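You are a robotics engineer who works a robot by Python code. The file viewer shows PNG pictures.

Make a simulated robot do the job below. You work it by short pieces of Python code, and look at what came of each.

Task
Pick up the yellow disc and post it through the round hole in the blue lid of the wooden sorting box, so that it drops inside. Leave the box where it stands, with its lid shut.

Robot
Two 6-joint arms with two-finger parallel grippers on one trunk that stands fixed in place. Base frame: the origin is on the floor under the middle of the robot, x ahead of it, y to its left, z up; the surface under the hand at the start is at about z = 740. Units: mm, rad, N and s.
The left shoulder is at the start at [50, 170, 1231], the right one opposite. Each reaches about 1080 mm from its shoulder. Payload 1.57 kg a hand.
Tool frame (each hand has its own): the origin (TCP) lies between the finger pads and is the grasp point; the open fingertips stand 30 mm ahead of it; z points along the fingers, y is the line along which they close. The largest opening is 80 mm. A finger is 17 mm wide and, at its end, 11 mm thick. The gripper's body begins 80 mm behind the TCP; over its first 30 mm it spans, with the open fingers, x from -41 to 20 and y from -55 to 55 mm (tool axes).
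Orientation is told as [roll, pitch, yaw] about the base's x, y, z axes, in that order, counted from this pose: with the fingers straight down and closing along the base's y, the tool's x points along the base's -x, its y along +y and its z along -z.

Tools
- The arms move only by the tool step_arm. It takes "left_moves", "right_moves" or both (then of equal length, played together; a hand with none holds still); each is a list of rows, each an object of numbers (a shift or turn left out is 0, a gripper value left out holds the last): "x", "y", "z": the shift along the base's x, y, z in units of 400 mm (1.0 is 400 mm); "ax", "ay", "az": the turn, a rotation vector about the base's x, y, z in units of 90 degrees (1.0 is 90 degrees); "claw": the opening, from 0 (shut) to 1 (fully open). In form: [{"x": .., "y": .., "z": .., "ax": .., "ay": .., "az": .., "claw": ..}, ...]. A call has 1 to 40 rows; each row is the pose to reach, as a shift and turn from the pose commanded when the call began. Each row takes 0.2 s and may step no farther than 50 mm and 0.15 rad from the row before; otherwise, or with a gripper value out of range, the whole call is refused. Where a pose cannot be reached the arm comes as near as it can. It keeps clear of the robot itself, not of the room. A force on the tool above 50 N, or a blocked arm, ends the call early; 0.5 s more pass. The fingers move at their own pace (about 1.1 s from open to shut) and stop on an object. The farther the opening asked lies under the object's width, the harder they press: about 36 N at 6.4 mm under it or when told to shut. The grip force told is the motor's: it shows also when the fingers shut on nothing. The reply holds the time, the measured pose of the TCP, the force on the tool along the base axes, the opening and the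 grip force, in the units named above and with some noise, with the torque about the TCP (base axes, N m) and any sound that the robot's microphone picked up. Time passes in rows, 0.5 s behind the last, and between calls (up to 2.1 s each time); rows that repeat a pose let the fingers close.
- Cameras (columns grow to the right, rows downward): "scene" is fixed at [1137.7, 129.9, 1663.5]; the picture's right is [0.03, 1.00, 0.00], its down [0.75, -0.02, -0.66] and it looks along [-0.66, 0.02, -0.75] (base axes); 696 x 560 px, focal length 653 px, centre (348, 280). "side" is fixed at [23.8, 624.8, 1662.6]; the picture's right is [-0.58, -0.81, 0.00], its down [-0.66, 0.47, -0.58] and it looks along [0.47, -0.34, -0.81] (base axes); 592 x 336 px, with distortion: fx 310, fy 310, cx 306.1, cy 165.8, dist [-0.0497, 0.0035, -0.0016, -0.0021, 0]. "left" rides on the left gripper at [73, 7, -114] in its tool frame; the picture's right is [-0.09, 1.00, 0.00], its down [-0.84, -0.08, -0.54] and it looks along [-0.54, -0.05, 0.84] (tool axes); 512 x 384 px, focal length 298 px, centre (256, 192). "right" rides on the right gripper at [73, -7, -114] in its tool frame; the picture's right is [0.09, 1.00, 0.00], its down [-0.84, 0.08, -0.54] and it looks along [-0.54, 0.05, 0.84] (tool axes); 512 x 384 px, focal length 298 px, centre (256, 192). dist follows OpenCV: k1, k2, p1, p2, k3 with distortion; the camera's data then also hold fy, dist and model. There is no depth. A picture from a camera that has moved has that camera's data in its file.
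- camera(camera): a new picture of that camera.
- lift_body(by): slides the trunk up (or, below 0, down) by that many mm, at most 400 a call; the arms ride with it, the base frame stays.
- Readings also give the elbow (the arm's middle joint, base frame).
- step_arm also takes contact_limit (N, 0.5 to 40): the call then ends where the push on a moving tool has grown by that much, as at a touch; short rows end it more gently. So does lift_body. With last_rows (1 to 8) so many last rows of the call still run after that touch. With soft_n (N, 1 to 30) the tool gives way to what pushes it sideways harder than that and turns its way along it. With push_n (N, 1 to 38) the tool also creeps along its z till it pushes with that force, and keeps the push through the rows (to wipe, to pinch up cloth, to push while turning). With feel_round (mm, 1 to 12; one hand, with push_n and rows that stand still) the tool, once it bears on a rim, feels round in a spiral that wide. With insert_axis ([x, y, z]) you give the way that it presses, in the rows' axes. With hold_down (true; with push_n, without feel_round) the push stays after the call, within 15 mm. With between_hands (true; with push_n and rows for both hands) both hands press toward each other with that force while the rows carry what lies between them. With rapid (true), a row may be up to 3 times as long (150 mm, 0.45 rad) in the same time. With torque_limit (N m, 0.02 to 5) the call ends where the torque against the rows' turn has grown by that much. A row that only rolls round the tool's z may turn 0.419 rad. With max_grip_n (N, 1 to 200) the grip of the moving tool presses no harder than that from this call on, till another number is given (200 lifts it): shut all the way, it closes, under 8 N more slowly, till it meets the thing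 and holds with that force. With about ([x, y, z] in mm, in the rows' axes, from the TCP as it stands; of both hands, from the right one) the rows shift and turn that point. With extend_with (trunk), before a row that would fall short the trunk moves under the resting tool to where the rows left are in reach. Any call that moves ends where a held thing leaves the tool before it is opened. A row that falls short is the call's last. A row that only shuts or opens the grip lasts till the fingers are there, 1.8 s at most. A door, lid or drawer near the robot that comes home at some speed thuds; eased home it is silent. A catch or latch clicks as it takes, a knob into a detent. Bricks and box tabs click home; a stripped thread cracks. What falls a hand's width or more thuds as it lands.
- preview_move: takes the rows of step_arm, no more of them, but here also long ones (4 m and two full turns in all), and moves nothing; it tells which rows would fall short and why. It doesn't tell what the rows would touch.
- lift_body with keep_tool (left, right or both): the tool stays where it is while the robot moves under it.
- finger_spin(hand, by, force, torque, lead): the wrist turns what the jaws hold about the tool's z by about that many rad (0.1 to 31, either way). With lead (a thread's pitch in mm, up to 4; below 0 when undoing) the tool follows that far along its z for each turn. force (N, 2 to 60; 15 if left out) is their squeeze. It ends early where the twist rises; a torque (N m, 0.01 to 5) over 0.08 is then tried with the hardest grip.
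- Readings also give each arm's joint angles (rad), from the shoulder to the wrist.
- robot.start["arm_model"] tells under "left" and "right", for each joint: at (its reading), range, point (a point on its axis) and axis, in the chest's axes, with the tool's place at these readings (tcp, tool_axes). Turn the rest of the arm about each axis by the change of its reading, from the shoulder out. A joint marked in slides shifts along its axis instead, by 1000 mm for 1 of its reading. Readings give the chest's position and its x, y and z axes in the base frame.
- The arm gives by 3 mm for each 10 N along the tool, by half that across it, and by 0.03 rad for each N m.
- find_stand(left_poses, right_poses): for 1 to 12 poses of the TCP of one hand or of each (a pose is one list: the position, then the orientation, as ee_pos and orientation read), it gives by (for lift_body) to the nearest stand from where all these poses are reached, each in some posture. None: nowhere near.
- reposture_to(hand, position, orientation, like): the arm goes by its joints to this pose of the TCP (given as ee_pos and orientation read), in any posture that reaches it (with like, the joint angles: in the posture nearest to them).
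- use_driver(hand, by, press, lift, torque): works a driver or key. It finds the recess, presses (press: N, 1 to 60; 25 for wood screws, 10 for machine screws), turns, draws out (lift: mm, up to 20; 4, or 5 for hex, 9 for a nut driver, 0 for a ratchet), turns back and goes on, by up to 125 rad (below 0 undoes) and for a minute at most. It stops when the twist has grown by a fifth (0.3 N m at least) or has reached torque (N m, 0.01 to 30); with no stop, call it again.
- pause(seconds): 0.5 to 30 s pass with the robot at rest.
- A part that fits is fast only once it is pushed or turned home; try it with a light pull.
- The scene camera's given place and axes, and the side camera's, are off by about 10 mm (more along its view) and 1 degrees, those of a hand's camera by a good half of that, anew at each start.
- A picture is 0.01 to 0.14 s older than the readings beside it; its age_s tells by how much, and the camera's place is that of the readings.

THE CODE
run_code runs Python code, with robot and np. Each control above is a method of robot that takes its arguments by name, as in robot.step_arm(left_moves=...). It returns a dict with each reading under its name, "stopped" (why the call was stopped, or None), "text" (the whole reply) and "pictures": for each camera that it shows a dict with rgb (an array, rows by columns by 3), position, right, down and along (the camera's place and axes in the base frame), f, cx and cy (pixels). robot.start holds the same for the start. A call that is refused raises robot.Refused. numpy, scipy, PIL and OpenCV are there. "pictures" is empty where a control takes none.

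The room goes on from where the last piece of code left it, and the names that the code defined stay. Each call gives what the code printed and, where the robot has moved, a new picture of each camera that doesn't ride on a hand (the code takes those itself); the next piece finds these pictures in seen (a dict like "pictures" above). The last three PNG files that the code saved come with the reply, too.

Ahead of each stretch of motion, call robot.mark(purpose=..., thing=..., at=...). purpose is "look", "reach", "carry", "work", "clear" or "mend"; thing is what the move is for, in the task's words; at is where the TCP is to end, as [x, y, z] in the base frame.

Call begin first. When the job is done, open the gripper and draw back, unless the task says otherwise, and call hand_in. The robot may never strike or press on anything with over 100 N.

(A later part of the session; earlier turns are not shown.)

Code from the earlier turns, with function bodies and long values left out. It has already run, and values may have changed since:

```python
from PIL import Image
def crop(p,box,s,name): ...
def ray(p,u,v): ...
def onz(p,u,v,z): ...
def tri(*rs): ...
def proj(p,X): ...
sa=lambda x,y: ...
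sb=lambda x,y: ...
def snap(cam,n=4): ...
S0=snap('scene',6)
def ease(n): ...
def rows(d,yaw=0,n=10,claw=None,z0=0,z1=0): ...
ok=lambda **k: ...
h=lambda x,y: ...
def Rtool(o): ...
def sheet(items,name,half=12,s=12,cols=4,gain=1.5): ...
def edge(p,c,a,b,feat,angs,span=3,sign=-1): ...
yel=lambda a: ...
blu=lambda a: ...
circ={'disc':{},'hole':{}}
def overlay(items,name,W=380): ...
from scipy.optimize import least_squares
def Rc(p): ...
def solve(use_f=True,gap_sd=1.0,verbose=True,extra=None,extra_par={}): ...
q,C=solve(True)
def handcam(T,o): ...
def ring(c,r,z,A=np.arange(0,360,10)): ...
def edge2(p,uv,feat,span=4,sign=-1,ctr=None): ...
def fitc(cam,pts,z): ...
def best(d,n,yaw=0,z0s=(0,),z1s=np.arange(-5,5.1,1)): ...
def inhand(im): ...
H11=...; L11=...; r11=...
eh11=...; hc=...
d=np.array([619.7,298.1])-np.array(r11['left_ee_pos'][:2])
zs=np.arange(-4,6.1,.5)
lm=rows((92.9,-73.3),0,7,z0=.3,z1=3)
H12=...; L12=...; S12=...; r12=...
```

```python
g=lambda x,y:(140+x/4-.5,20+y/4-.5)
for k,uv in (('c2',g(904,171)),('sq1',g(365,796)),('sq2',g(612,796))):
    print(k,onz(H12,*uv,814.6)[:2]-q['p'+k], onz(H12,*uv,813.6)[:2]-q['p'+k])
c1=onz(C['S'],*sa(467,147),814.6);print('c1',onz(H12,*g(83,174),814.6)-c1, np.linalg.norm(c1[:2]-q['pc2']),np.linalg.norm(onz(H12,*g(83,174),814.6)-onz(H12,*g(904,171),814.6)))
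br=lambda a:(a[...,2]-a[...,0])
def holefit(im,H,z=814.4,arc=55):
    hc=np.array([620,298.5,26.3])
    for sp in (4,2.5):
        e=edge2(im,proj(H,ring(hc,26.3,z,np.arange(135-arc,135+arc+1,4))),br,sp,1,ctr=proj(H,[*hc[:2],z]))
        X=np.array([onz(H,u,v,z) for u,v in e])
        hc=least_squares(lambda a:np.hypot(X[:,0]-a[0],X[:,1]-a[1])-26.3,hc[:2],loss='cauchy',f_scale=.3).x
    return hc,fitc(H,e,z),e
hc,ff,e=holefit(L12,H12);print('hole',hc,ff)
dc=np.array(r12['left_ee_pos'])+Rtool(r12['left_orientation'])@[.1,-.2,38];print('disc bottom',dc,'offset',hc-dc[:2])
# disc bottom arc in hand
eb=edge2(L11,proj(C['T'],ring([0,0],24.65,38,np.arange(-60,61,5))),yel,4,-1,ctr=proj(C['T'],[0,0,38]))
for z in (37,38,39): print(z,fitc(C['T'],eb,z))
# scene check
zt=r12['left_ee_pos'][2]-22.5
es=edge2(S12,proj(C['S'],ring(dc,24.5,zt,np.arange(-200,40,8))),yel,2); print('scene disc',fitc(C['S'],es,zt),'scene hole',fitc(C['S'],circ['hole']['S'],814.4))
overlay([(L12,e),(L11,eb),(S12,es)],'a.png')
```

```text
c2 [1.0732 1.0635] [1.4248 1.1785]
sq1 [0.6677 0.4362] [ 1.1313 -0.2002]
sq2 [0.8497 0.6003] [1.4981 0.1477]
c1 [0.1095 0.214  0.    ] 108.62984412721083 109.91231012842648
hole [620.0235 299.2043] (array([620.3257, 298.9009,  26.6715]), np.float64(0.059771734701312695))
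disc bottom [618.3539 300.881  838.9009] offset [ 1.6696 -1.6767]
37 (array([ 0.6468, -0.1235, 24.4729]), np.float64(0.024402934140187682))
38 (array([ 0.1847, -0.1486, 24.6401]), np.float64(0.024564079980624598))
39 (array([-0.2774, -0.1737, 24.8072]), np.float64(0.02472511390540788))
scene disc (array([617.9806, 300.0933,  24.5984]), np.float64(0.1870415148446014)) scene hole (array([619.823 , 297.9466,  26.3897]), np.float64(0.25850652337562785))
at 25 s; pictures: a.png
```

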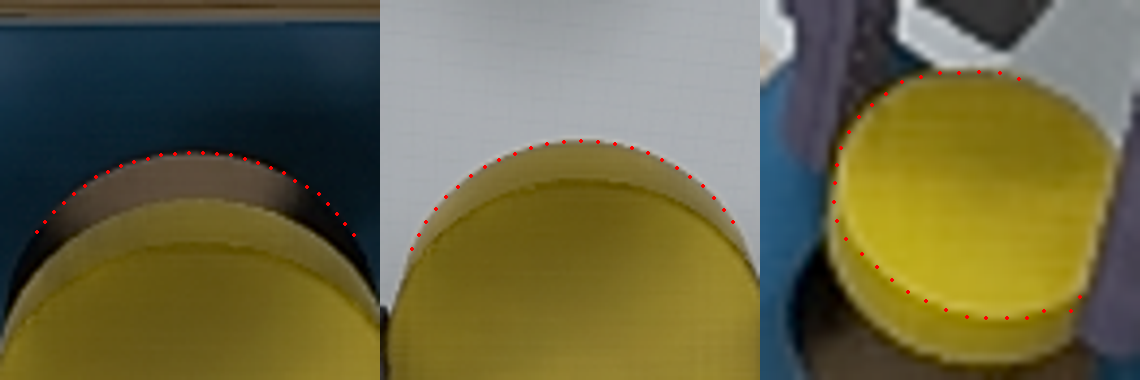

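```python
lm=[dict(x=1.85/400,y=-2.0/400)]
print(ok(left_moves=lm))
robot.mark(purpose='carry',thing='yellow disc',at=[620,299,847])
r13=robot.step_arm(left_moves=lm); print(r13['left_ee_pos'],r13['left_orientation'],r13['stopped'])
L13=snap('left',4); S13=snap('scene',4); H13=handcam(r13['left_ee_pos'],r13['left_orientation'])
hc,ff,e=holefit(L13,H13)
dc=np.array(r13['left_ee_pos'])+Rtool(r13['left_orientation'])@[.15,-.17,38]; off=(hc+ff[0][:2])/2-dc[:2];print('offset',off,ff)
zt=r13['left_ee_pos'][2]-22.5
es=edge2(S13,proj(C['S'],ring(dc,24.5,zt,np.arange(-200,40,8))),yel,2); print('scene disc',fitc(C['S'],es,zt))
if np.linalg.norm(off)<1.1:
    r14=robot.lift_body(by=-30,contact_limit=3); print(r14['text'])
    L14=snap('left',4); S14=snap('scene',4); print(inhand(L14))
    crop(L14,(140,20,400,240),4,'a.png'); crop(S14,(400,330,510,420),9,'b.png')
```

```text
True
[621.5, 297.5, 877.0] [-0.001, 0.004, -0.702] None
offset [-0.4904  0.0077] (array([620.8544, 297.3333,  26.8213]), np.float64(0.07469890800147105))
scene disc (array([620.1957, 297.9887,  24.5958]), np.float64(0.14452430865253163))
t: 28.1
left_ee_pos: [620.8, 297.3, 847.4]
left_orientation: [-0.001, 0.004, -0.702]
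left_ft_force: [0.8, 0.4, 0.1]
left_moment: [0.0, -0.02, 0.0]
left_width: 47.8
left_grip_force: 21.5
left_joint angles: [0.22, 0.0, 0.101, 0.086, 0.0, -1.571, -0.92]
left_elbow: [525.3, 276.4, 1067.1]
right_ee_pos: [526.9, -169.5, 846.6]
right_orientation: [-0.002, 0.0, 0.0]
right_ft_force: [0.0, 1.0, 0.6]
right_moment: [0.03, 0.02, -0.01]
right_width: 80.3
right_grip_force: 0.2
right_joint angles: [-0.002, 0.0, 0.017, 0.059, 0.0, -1.571, 0.002]
right_elbow: [429.4, -168.2, 1069.7]
trunk travel left (down, up): [-573.0, 397.0]
chest position: [-0.4, 0.8, 1067.5]
chest axes: [[1.0, 0.0, -0.0004], [0.0, 1.0, -0.0002], [0.0004, 0.0002, 1.0]]
(array([ 0.1067, -0.193 , 24.7988]), np.float64(0.08058650467932615))
at 28 s; pictures: scene, side, a.png, b.png
```

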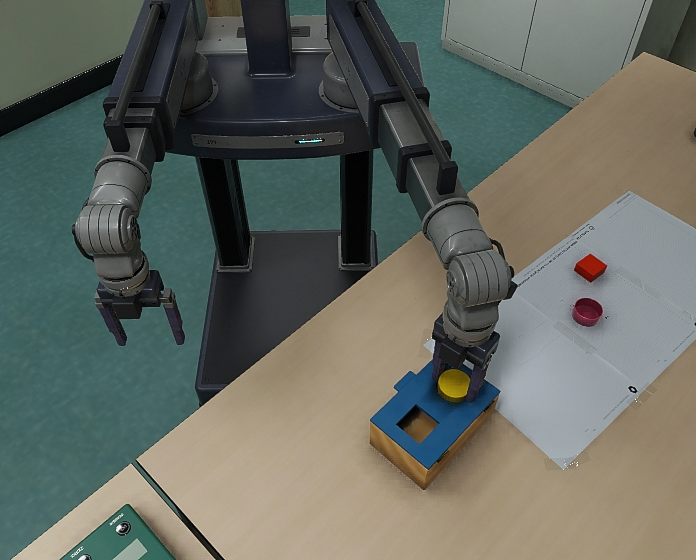

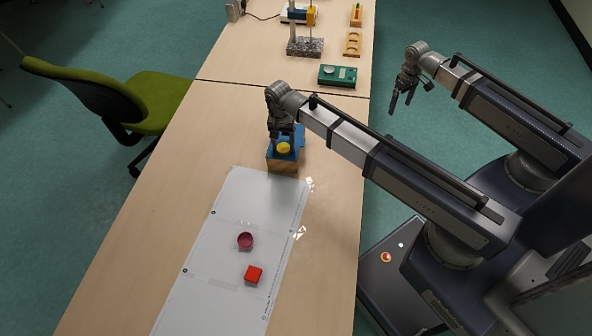

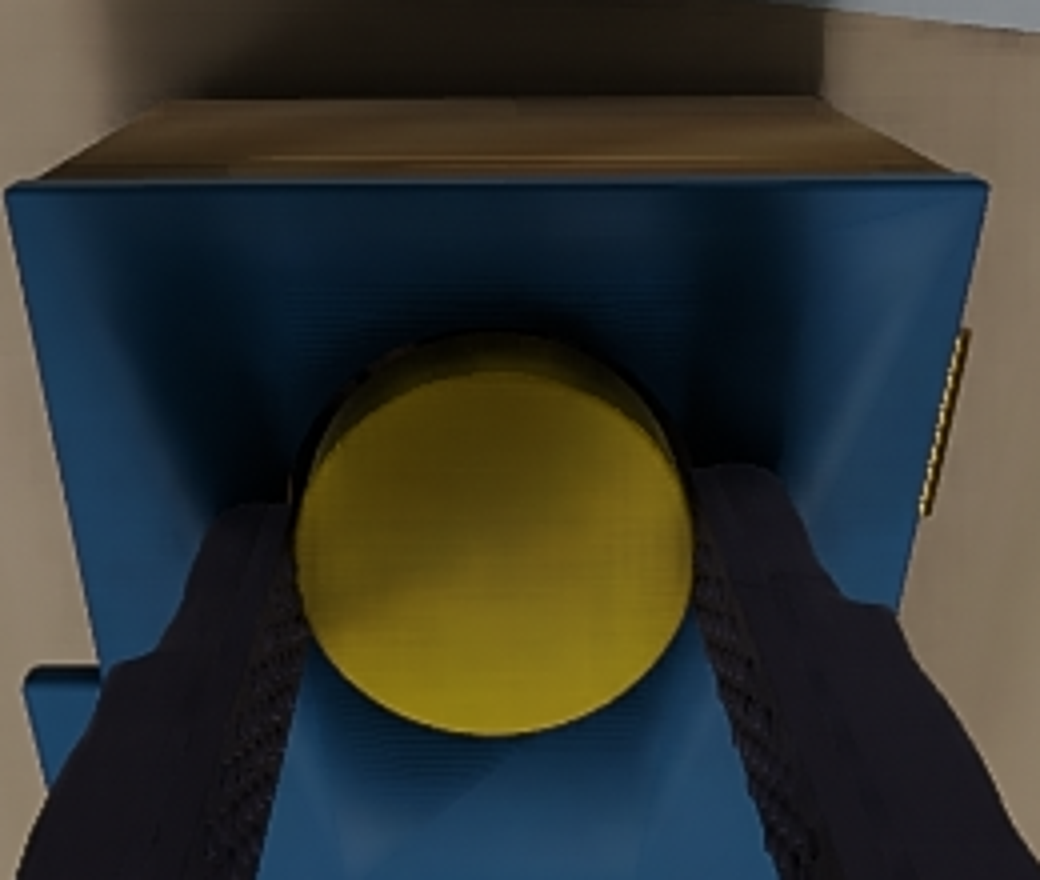

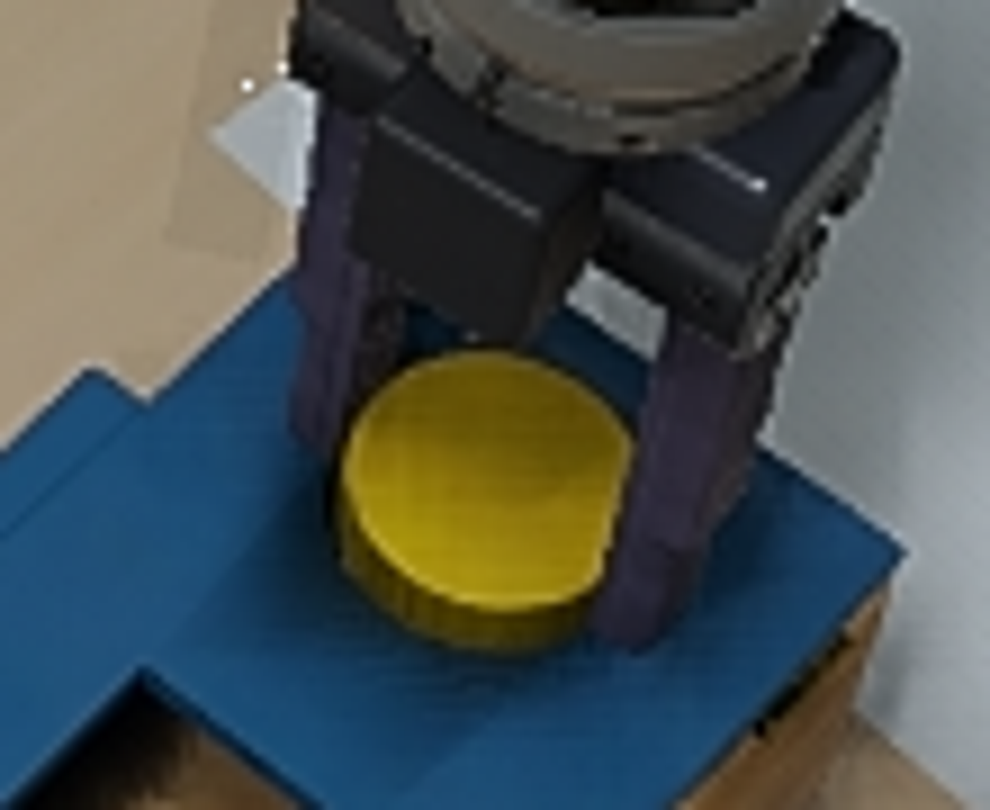

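```python
robot.mark(purpose='clear',thing='yellow disc',at=[621,297,997])
r15=robot.step_arm(left_moves=[dict(claw=1.0)]); print(r15['text'])
L15=snap('left',4)
crop(L15,(140,20,400,240),4,'a.png')
```

```text
t: 29.0
left_ee_pos: [620.4, 297.7, 847.4]
left_orientation: [-0.001, 0.004, -0.702]
left_ft_force: [-0.7, -0.2, -0.3]
left_mean force: [-0.08, -0.13, 0.29]
left_moment: [-0.01, 0.02, 0.03]
left_width: 80.2
left_grip_force: 0.1
left_joint angles: [0.222, 0.0, 0.099, 0.086, -0.002, -1.571, -0.922]
left_elbow: [525.1, 277.6, 1068.2]
right_ee_pos: [526.8, -169.6, 846.6]
right_orientation: [-0.002, 0.0, 0.0]
right_ft_force: [0.3, 0.4, -0.1]
right_mean force: [0.1, -0.17, 0.1]
right_moment: [0.0, 0.0, 0.01]
right_width: 80.3
right_grip_force: 0.0
right_joint angles: [0.0, 0.0, 0.017, 0.059, 0.0, -1.571, 0.0]
right_elbow: [425.2, -170.6, 1067.7]
left joints allow a turn about the tool's z of: [2.094, -3.84]
trunk travel left (down, up): [-573.0, 397.0]
chest position: [-0.4, 0.8, 1067.5]
chest axes: [[1.0, 0.0, -0.0004], [0.0, 1.0, -0.0002], [0.0004, 0.0002, 1.0]]
at 29 s; pictures: scene, side, a.png
```

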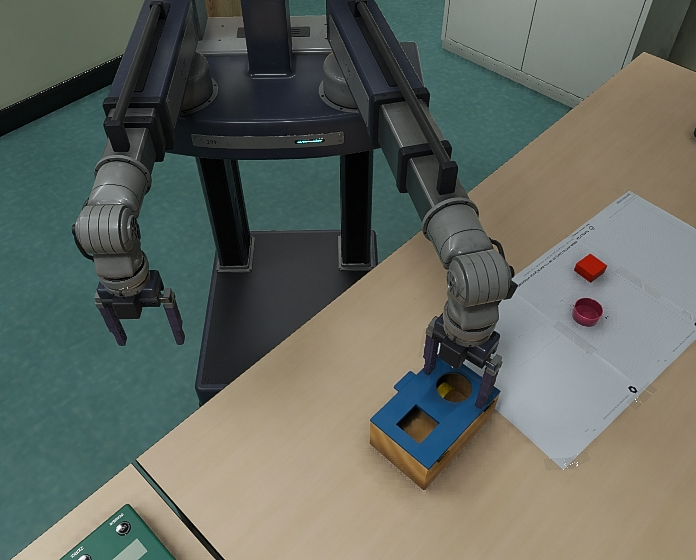

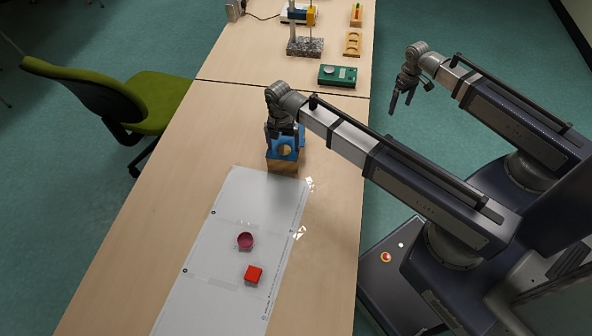

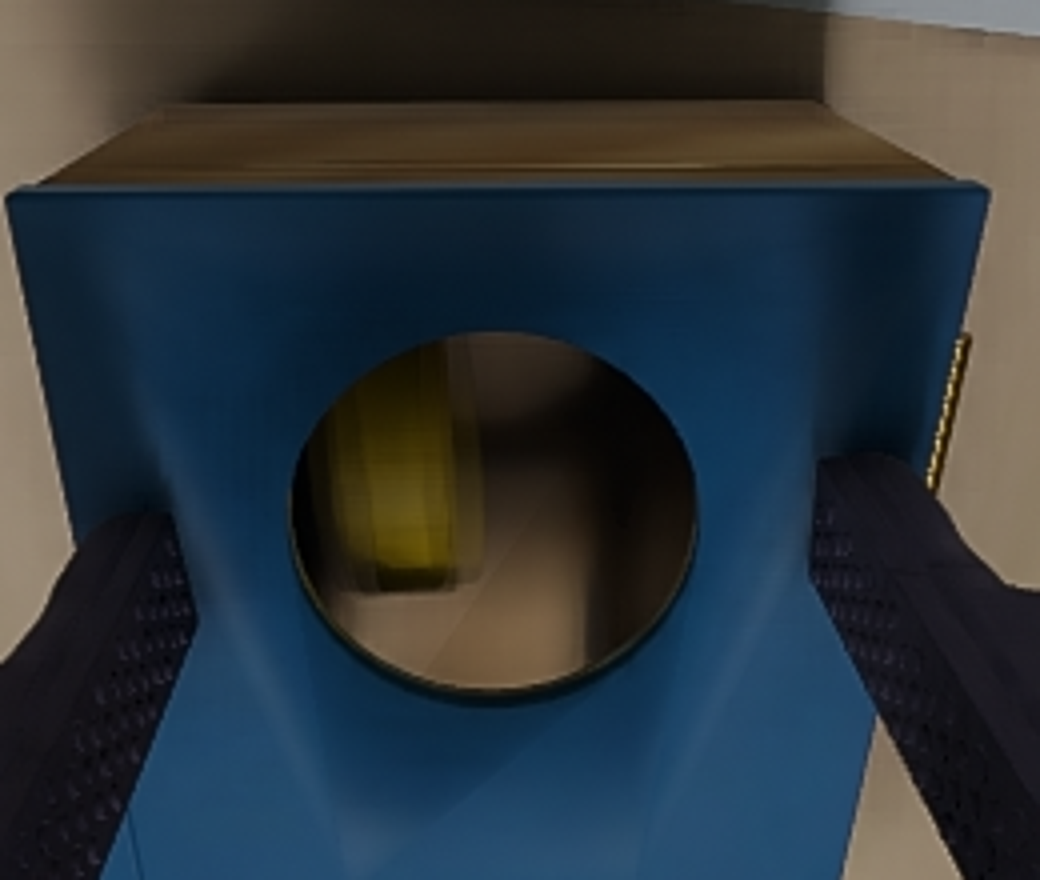

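```python
robot.mark(purpose='clear',thing='wooden sorting box',at=[621,297,987])
r16=robot.lift_body(by=140); print(r16['left_ee_pos'],r16['stopped'],r16['left_width'])
L16=snap('left',4); S16=snap('scene',4)
crop(L16,(140,20,400,240),4,'a.png')
a=Image.fromarray(S0['rgb']).crop((350,230,630,500)).resize((560,540));b=Image.fromarray(S16['rgb']).crop((350,230,630,500)).resize((560,540))
im=Image.new('RGB',(1120,540));im.paste(a,(0,0));im.paste(b,(560,0));im.save('b.png')
print('hole now',fitc(C['S'],edge(S16,sa(521,336),18,15.2,blu,np.arange(0,360,12),2,1),814.4))
```

```text
[621.4, 299.0, 987.0] None 80.2
hole now (array([619.6657, 298.1309,  26.2423]), np.float64(0.20709835146060307))
at 32 s; pictures: scene, side, a.png, b.png
```

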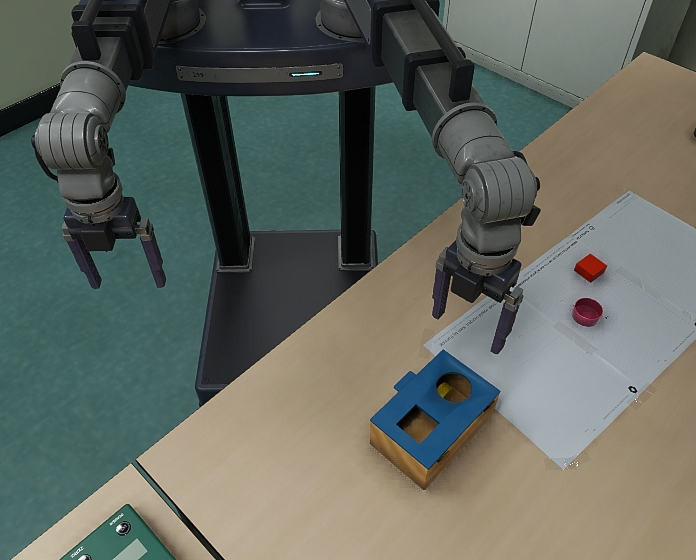

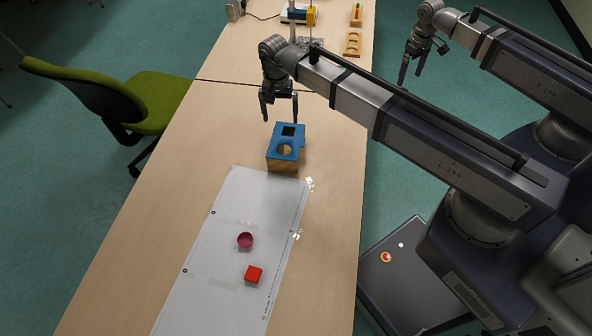

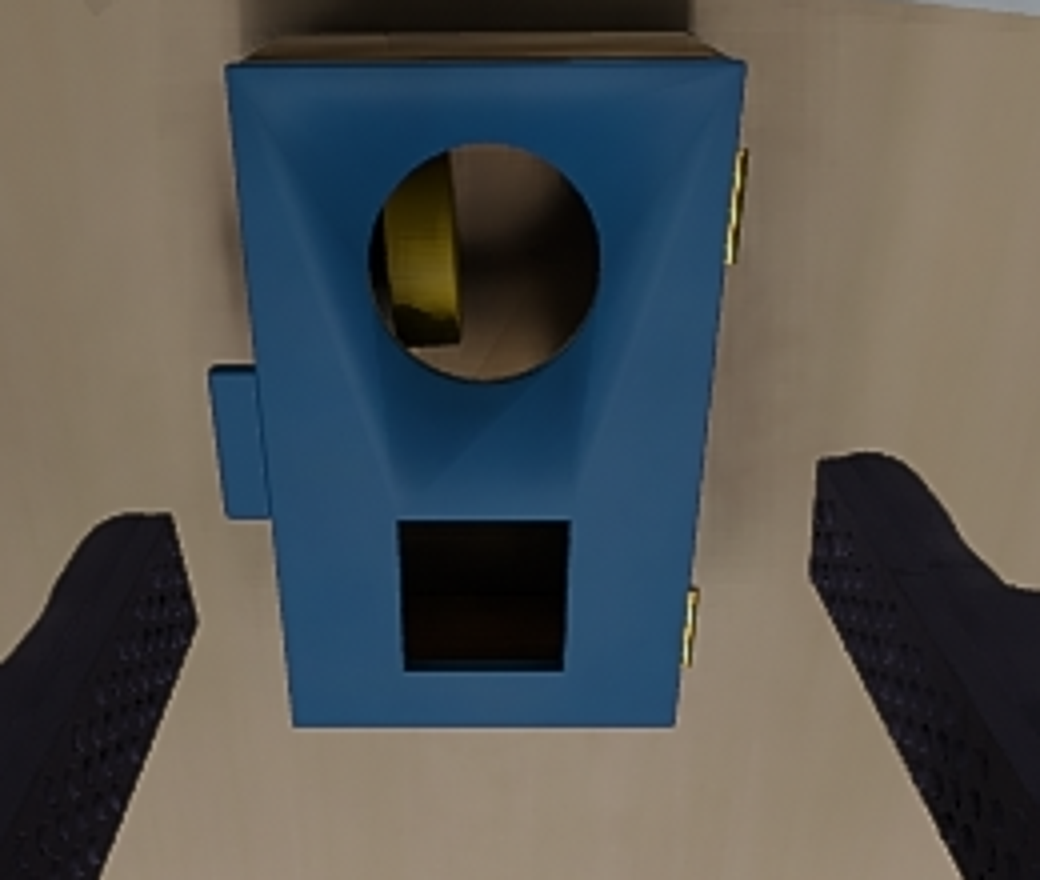

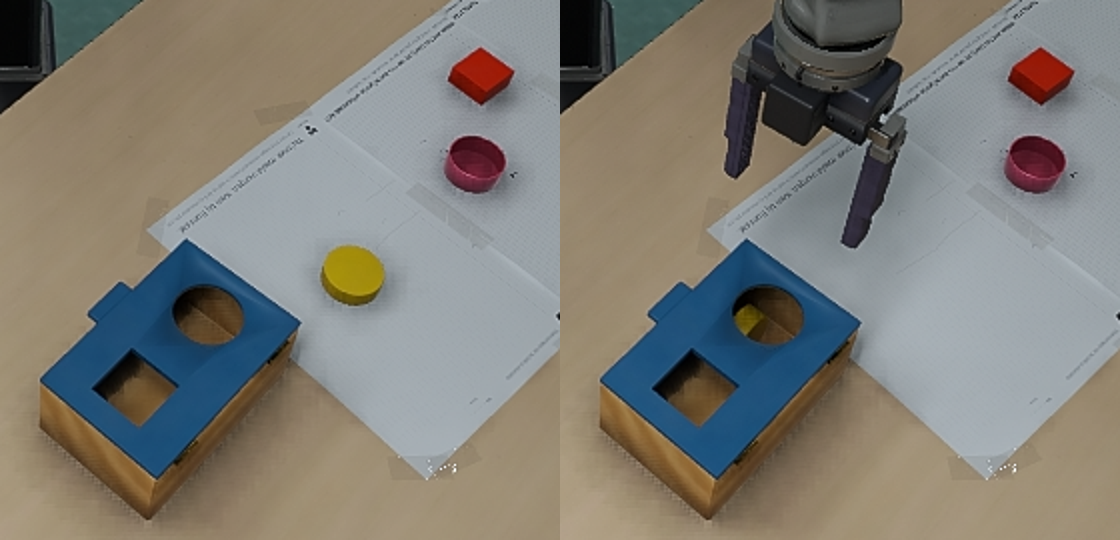

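Request:
hand_in()

```text
Handed in.
```

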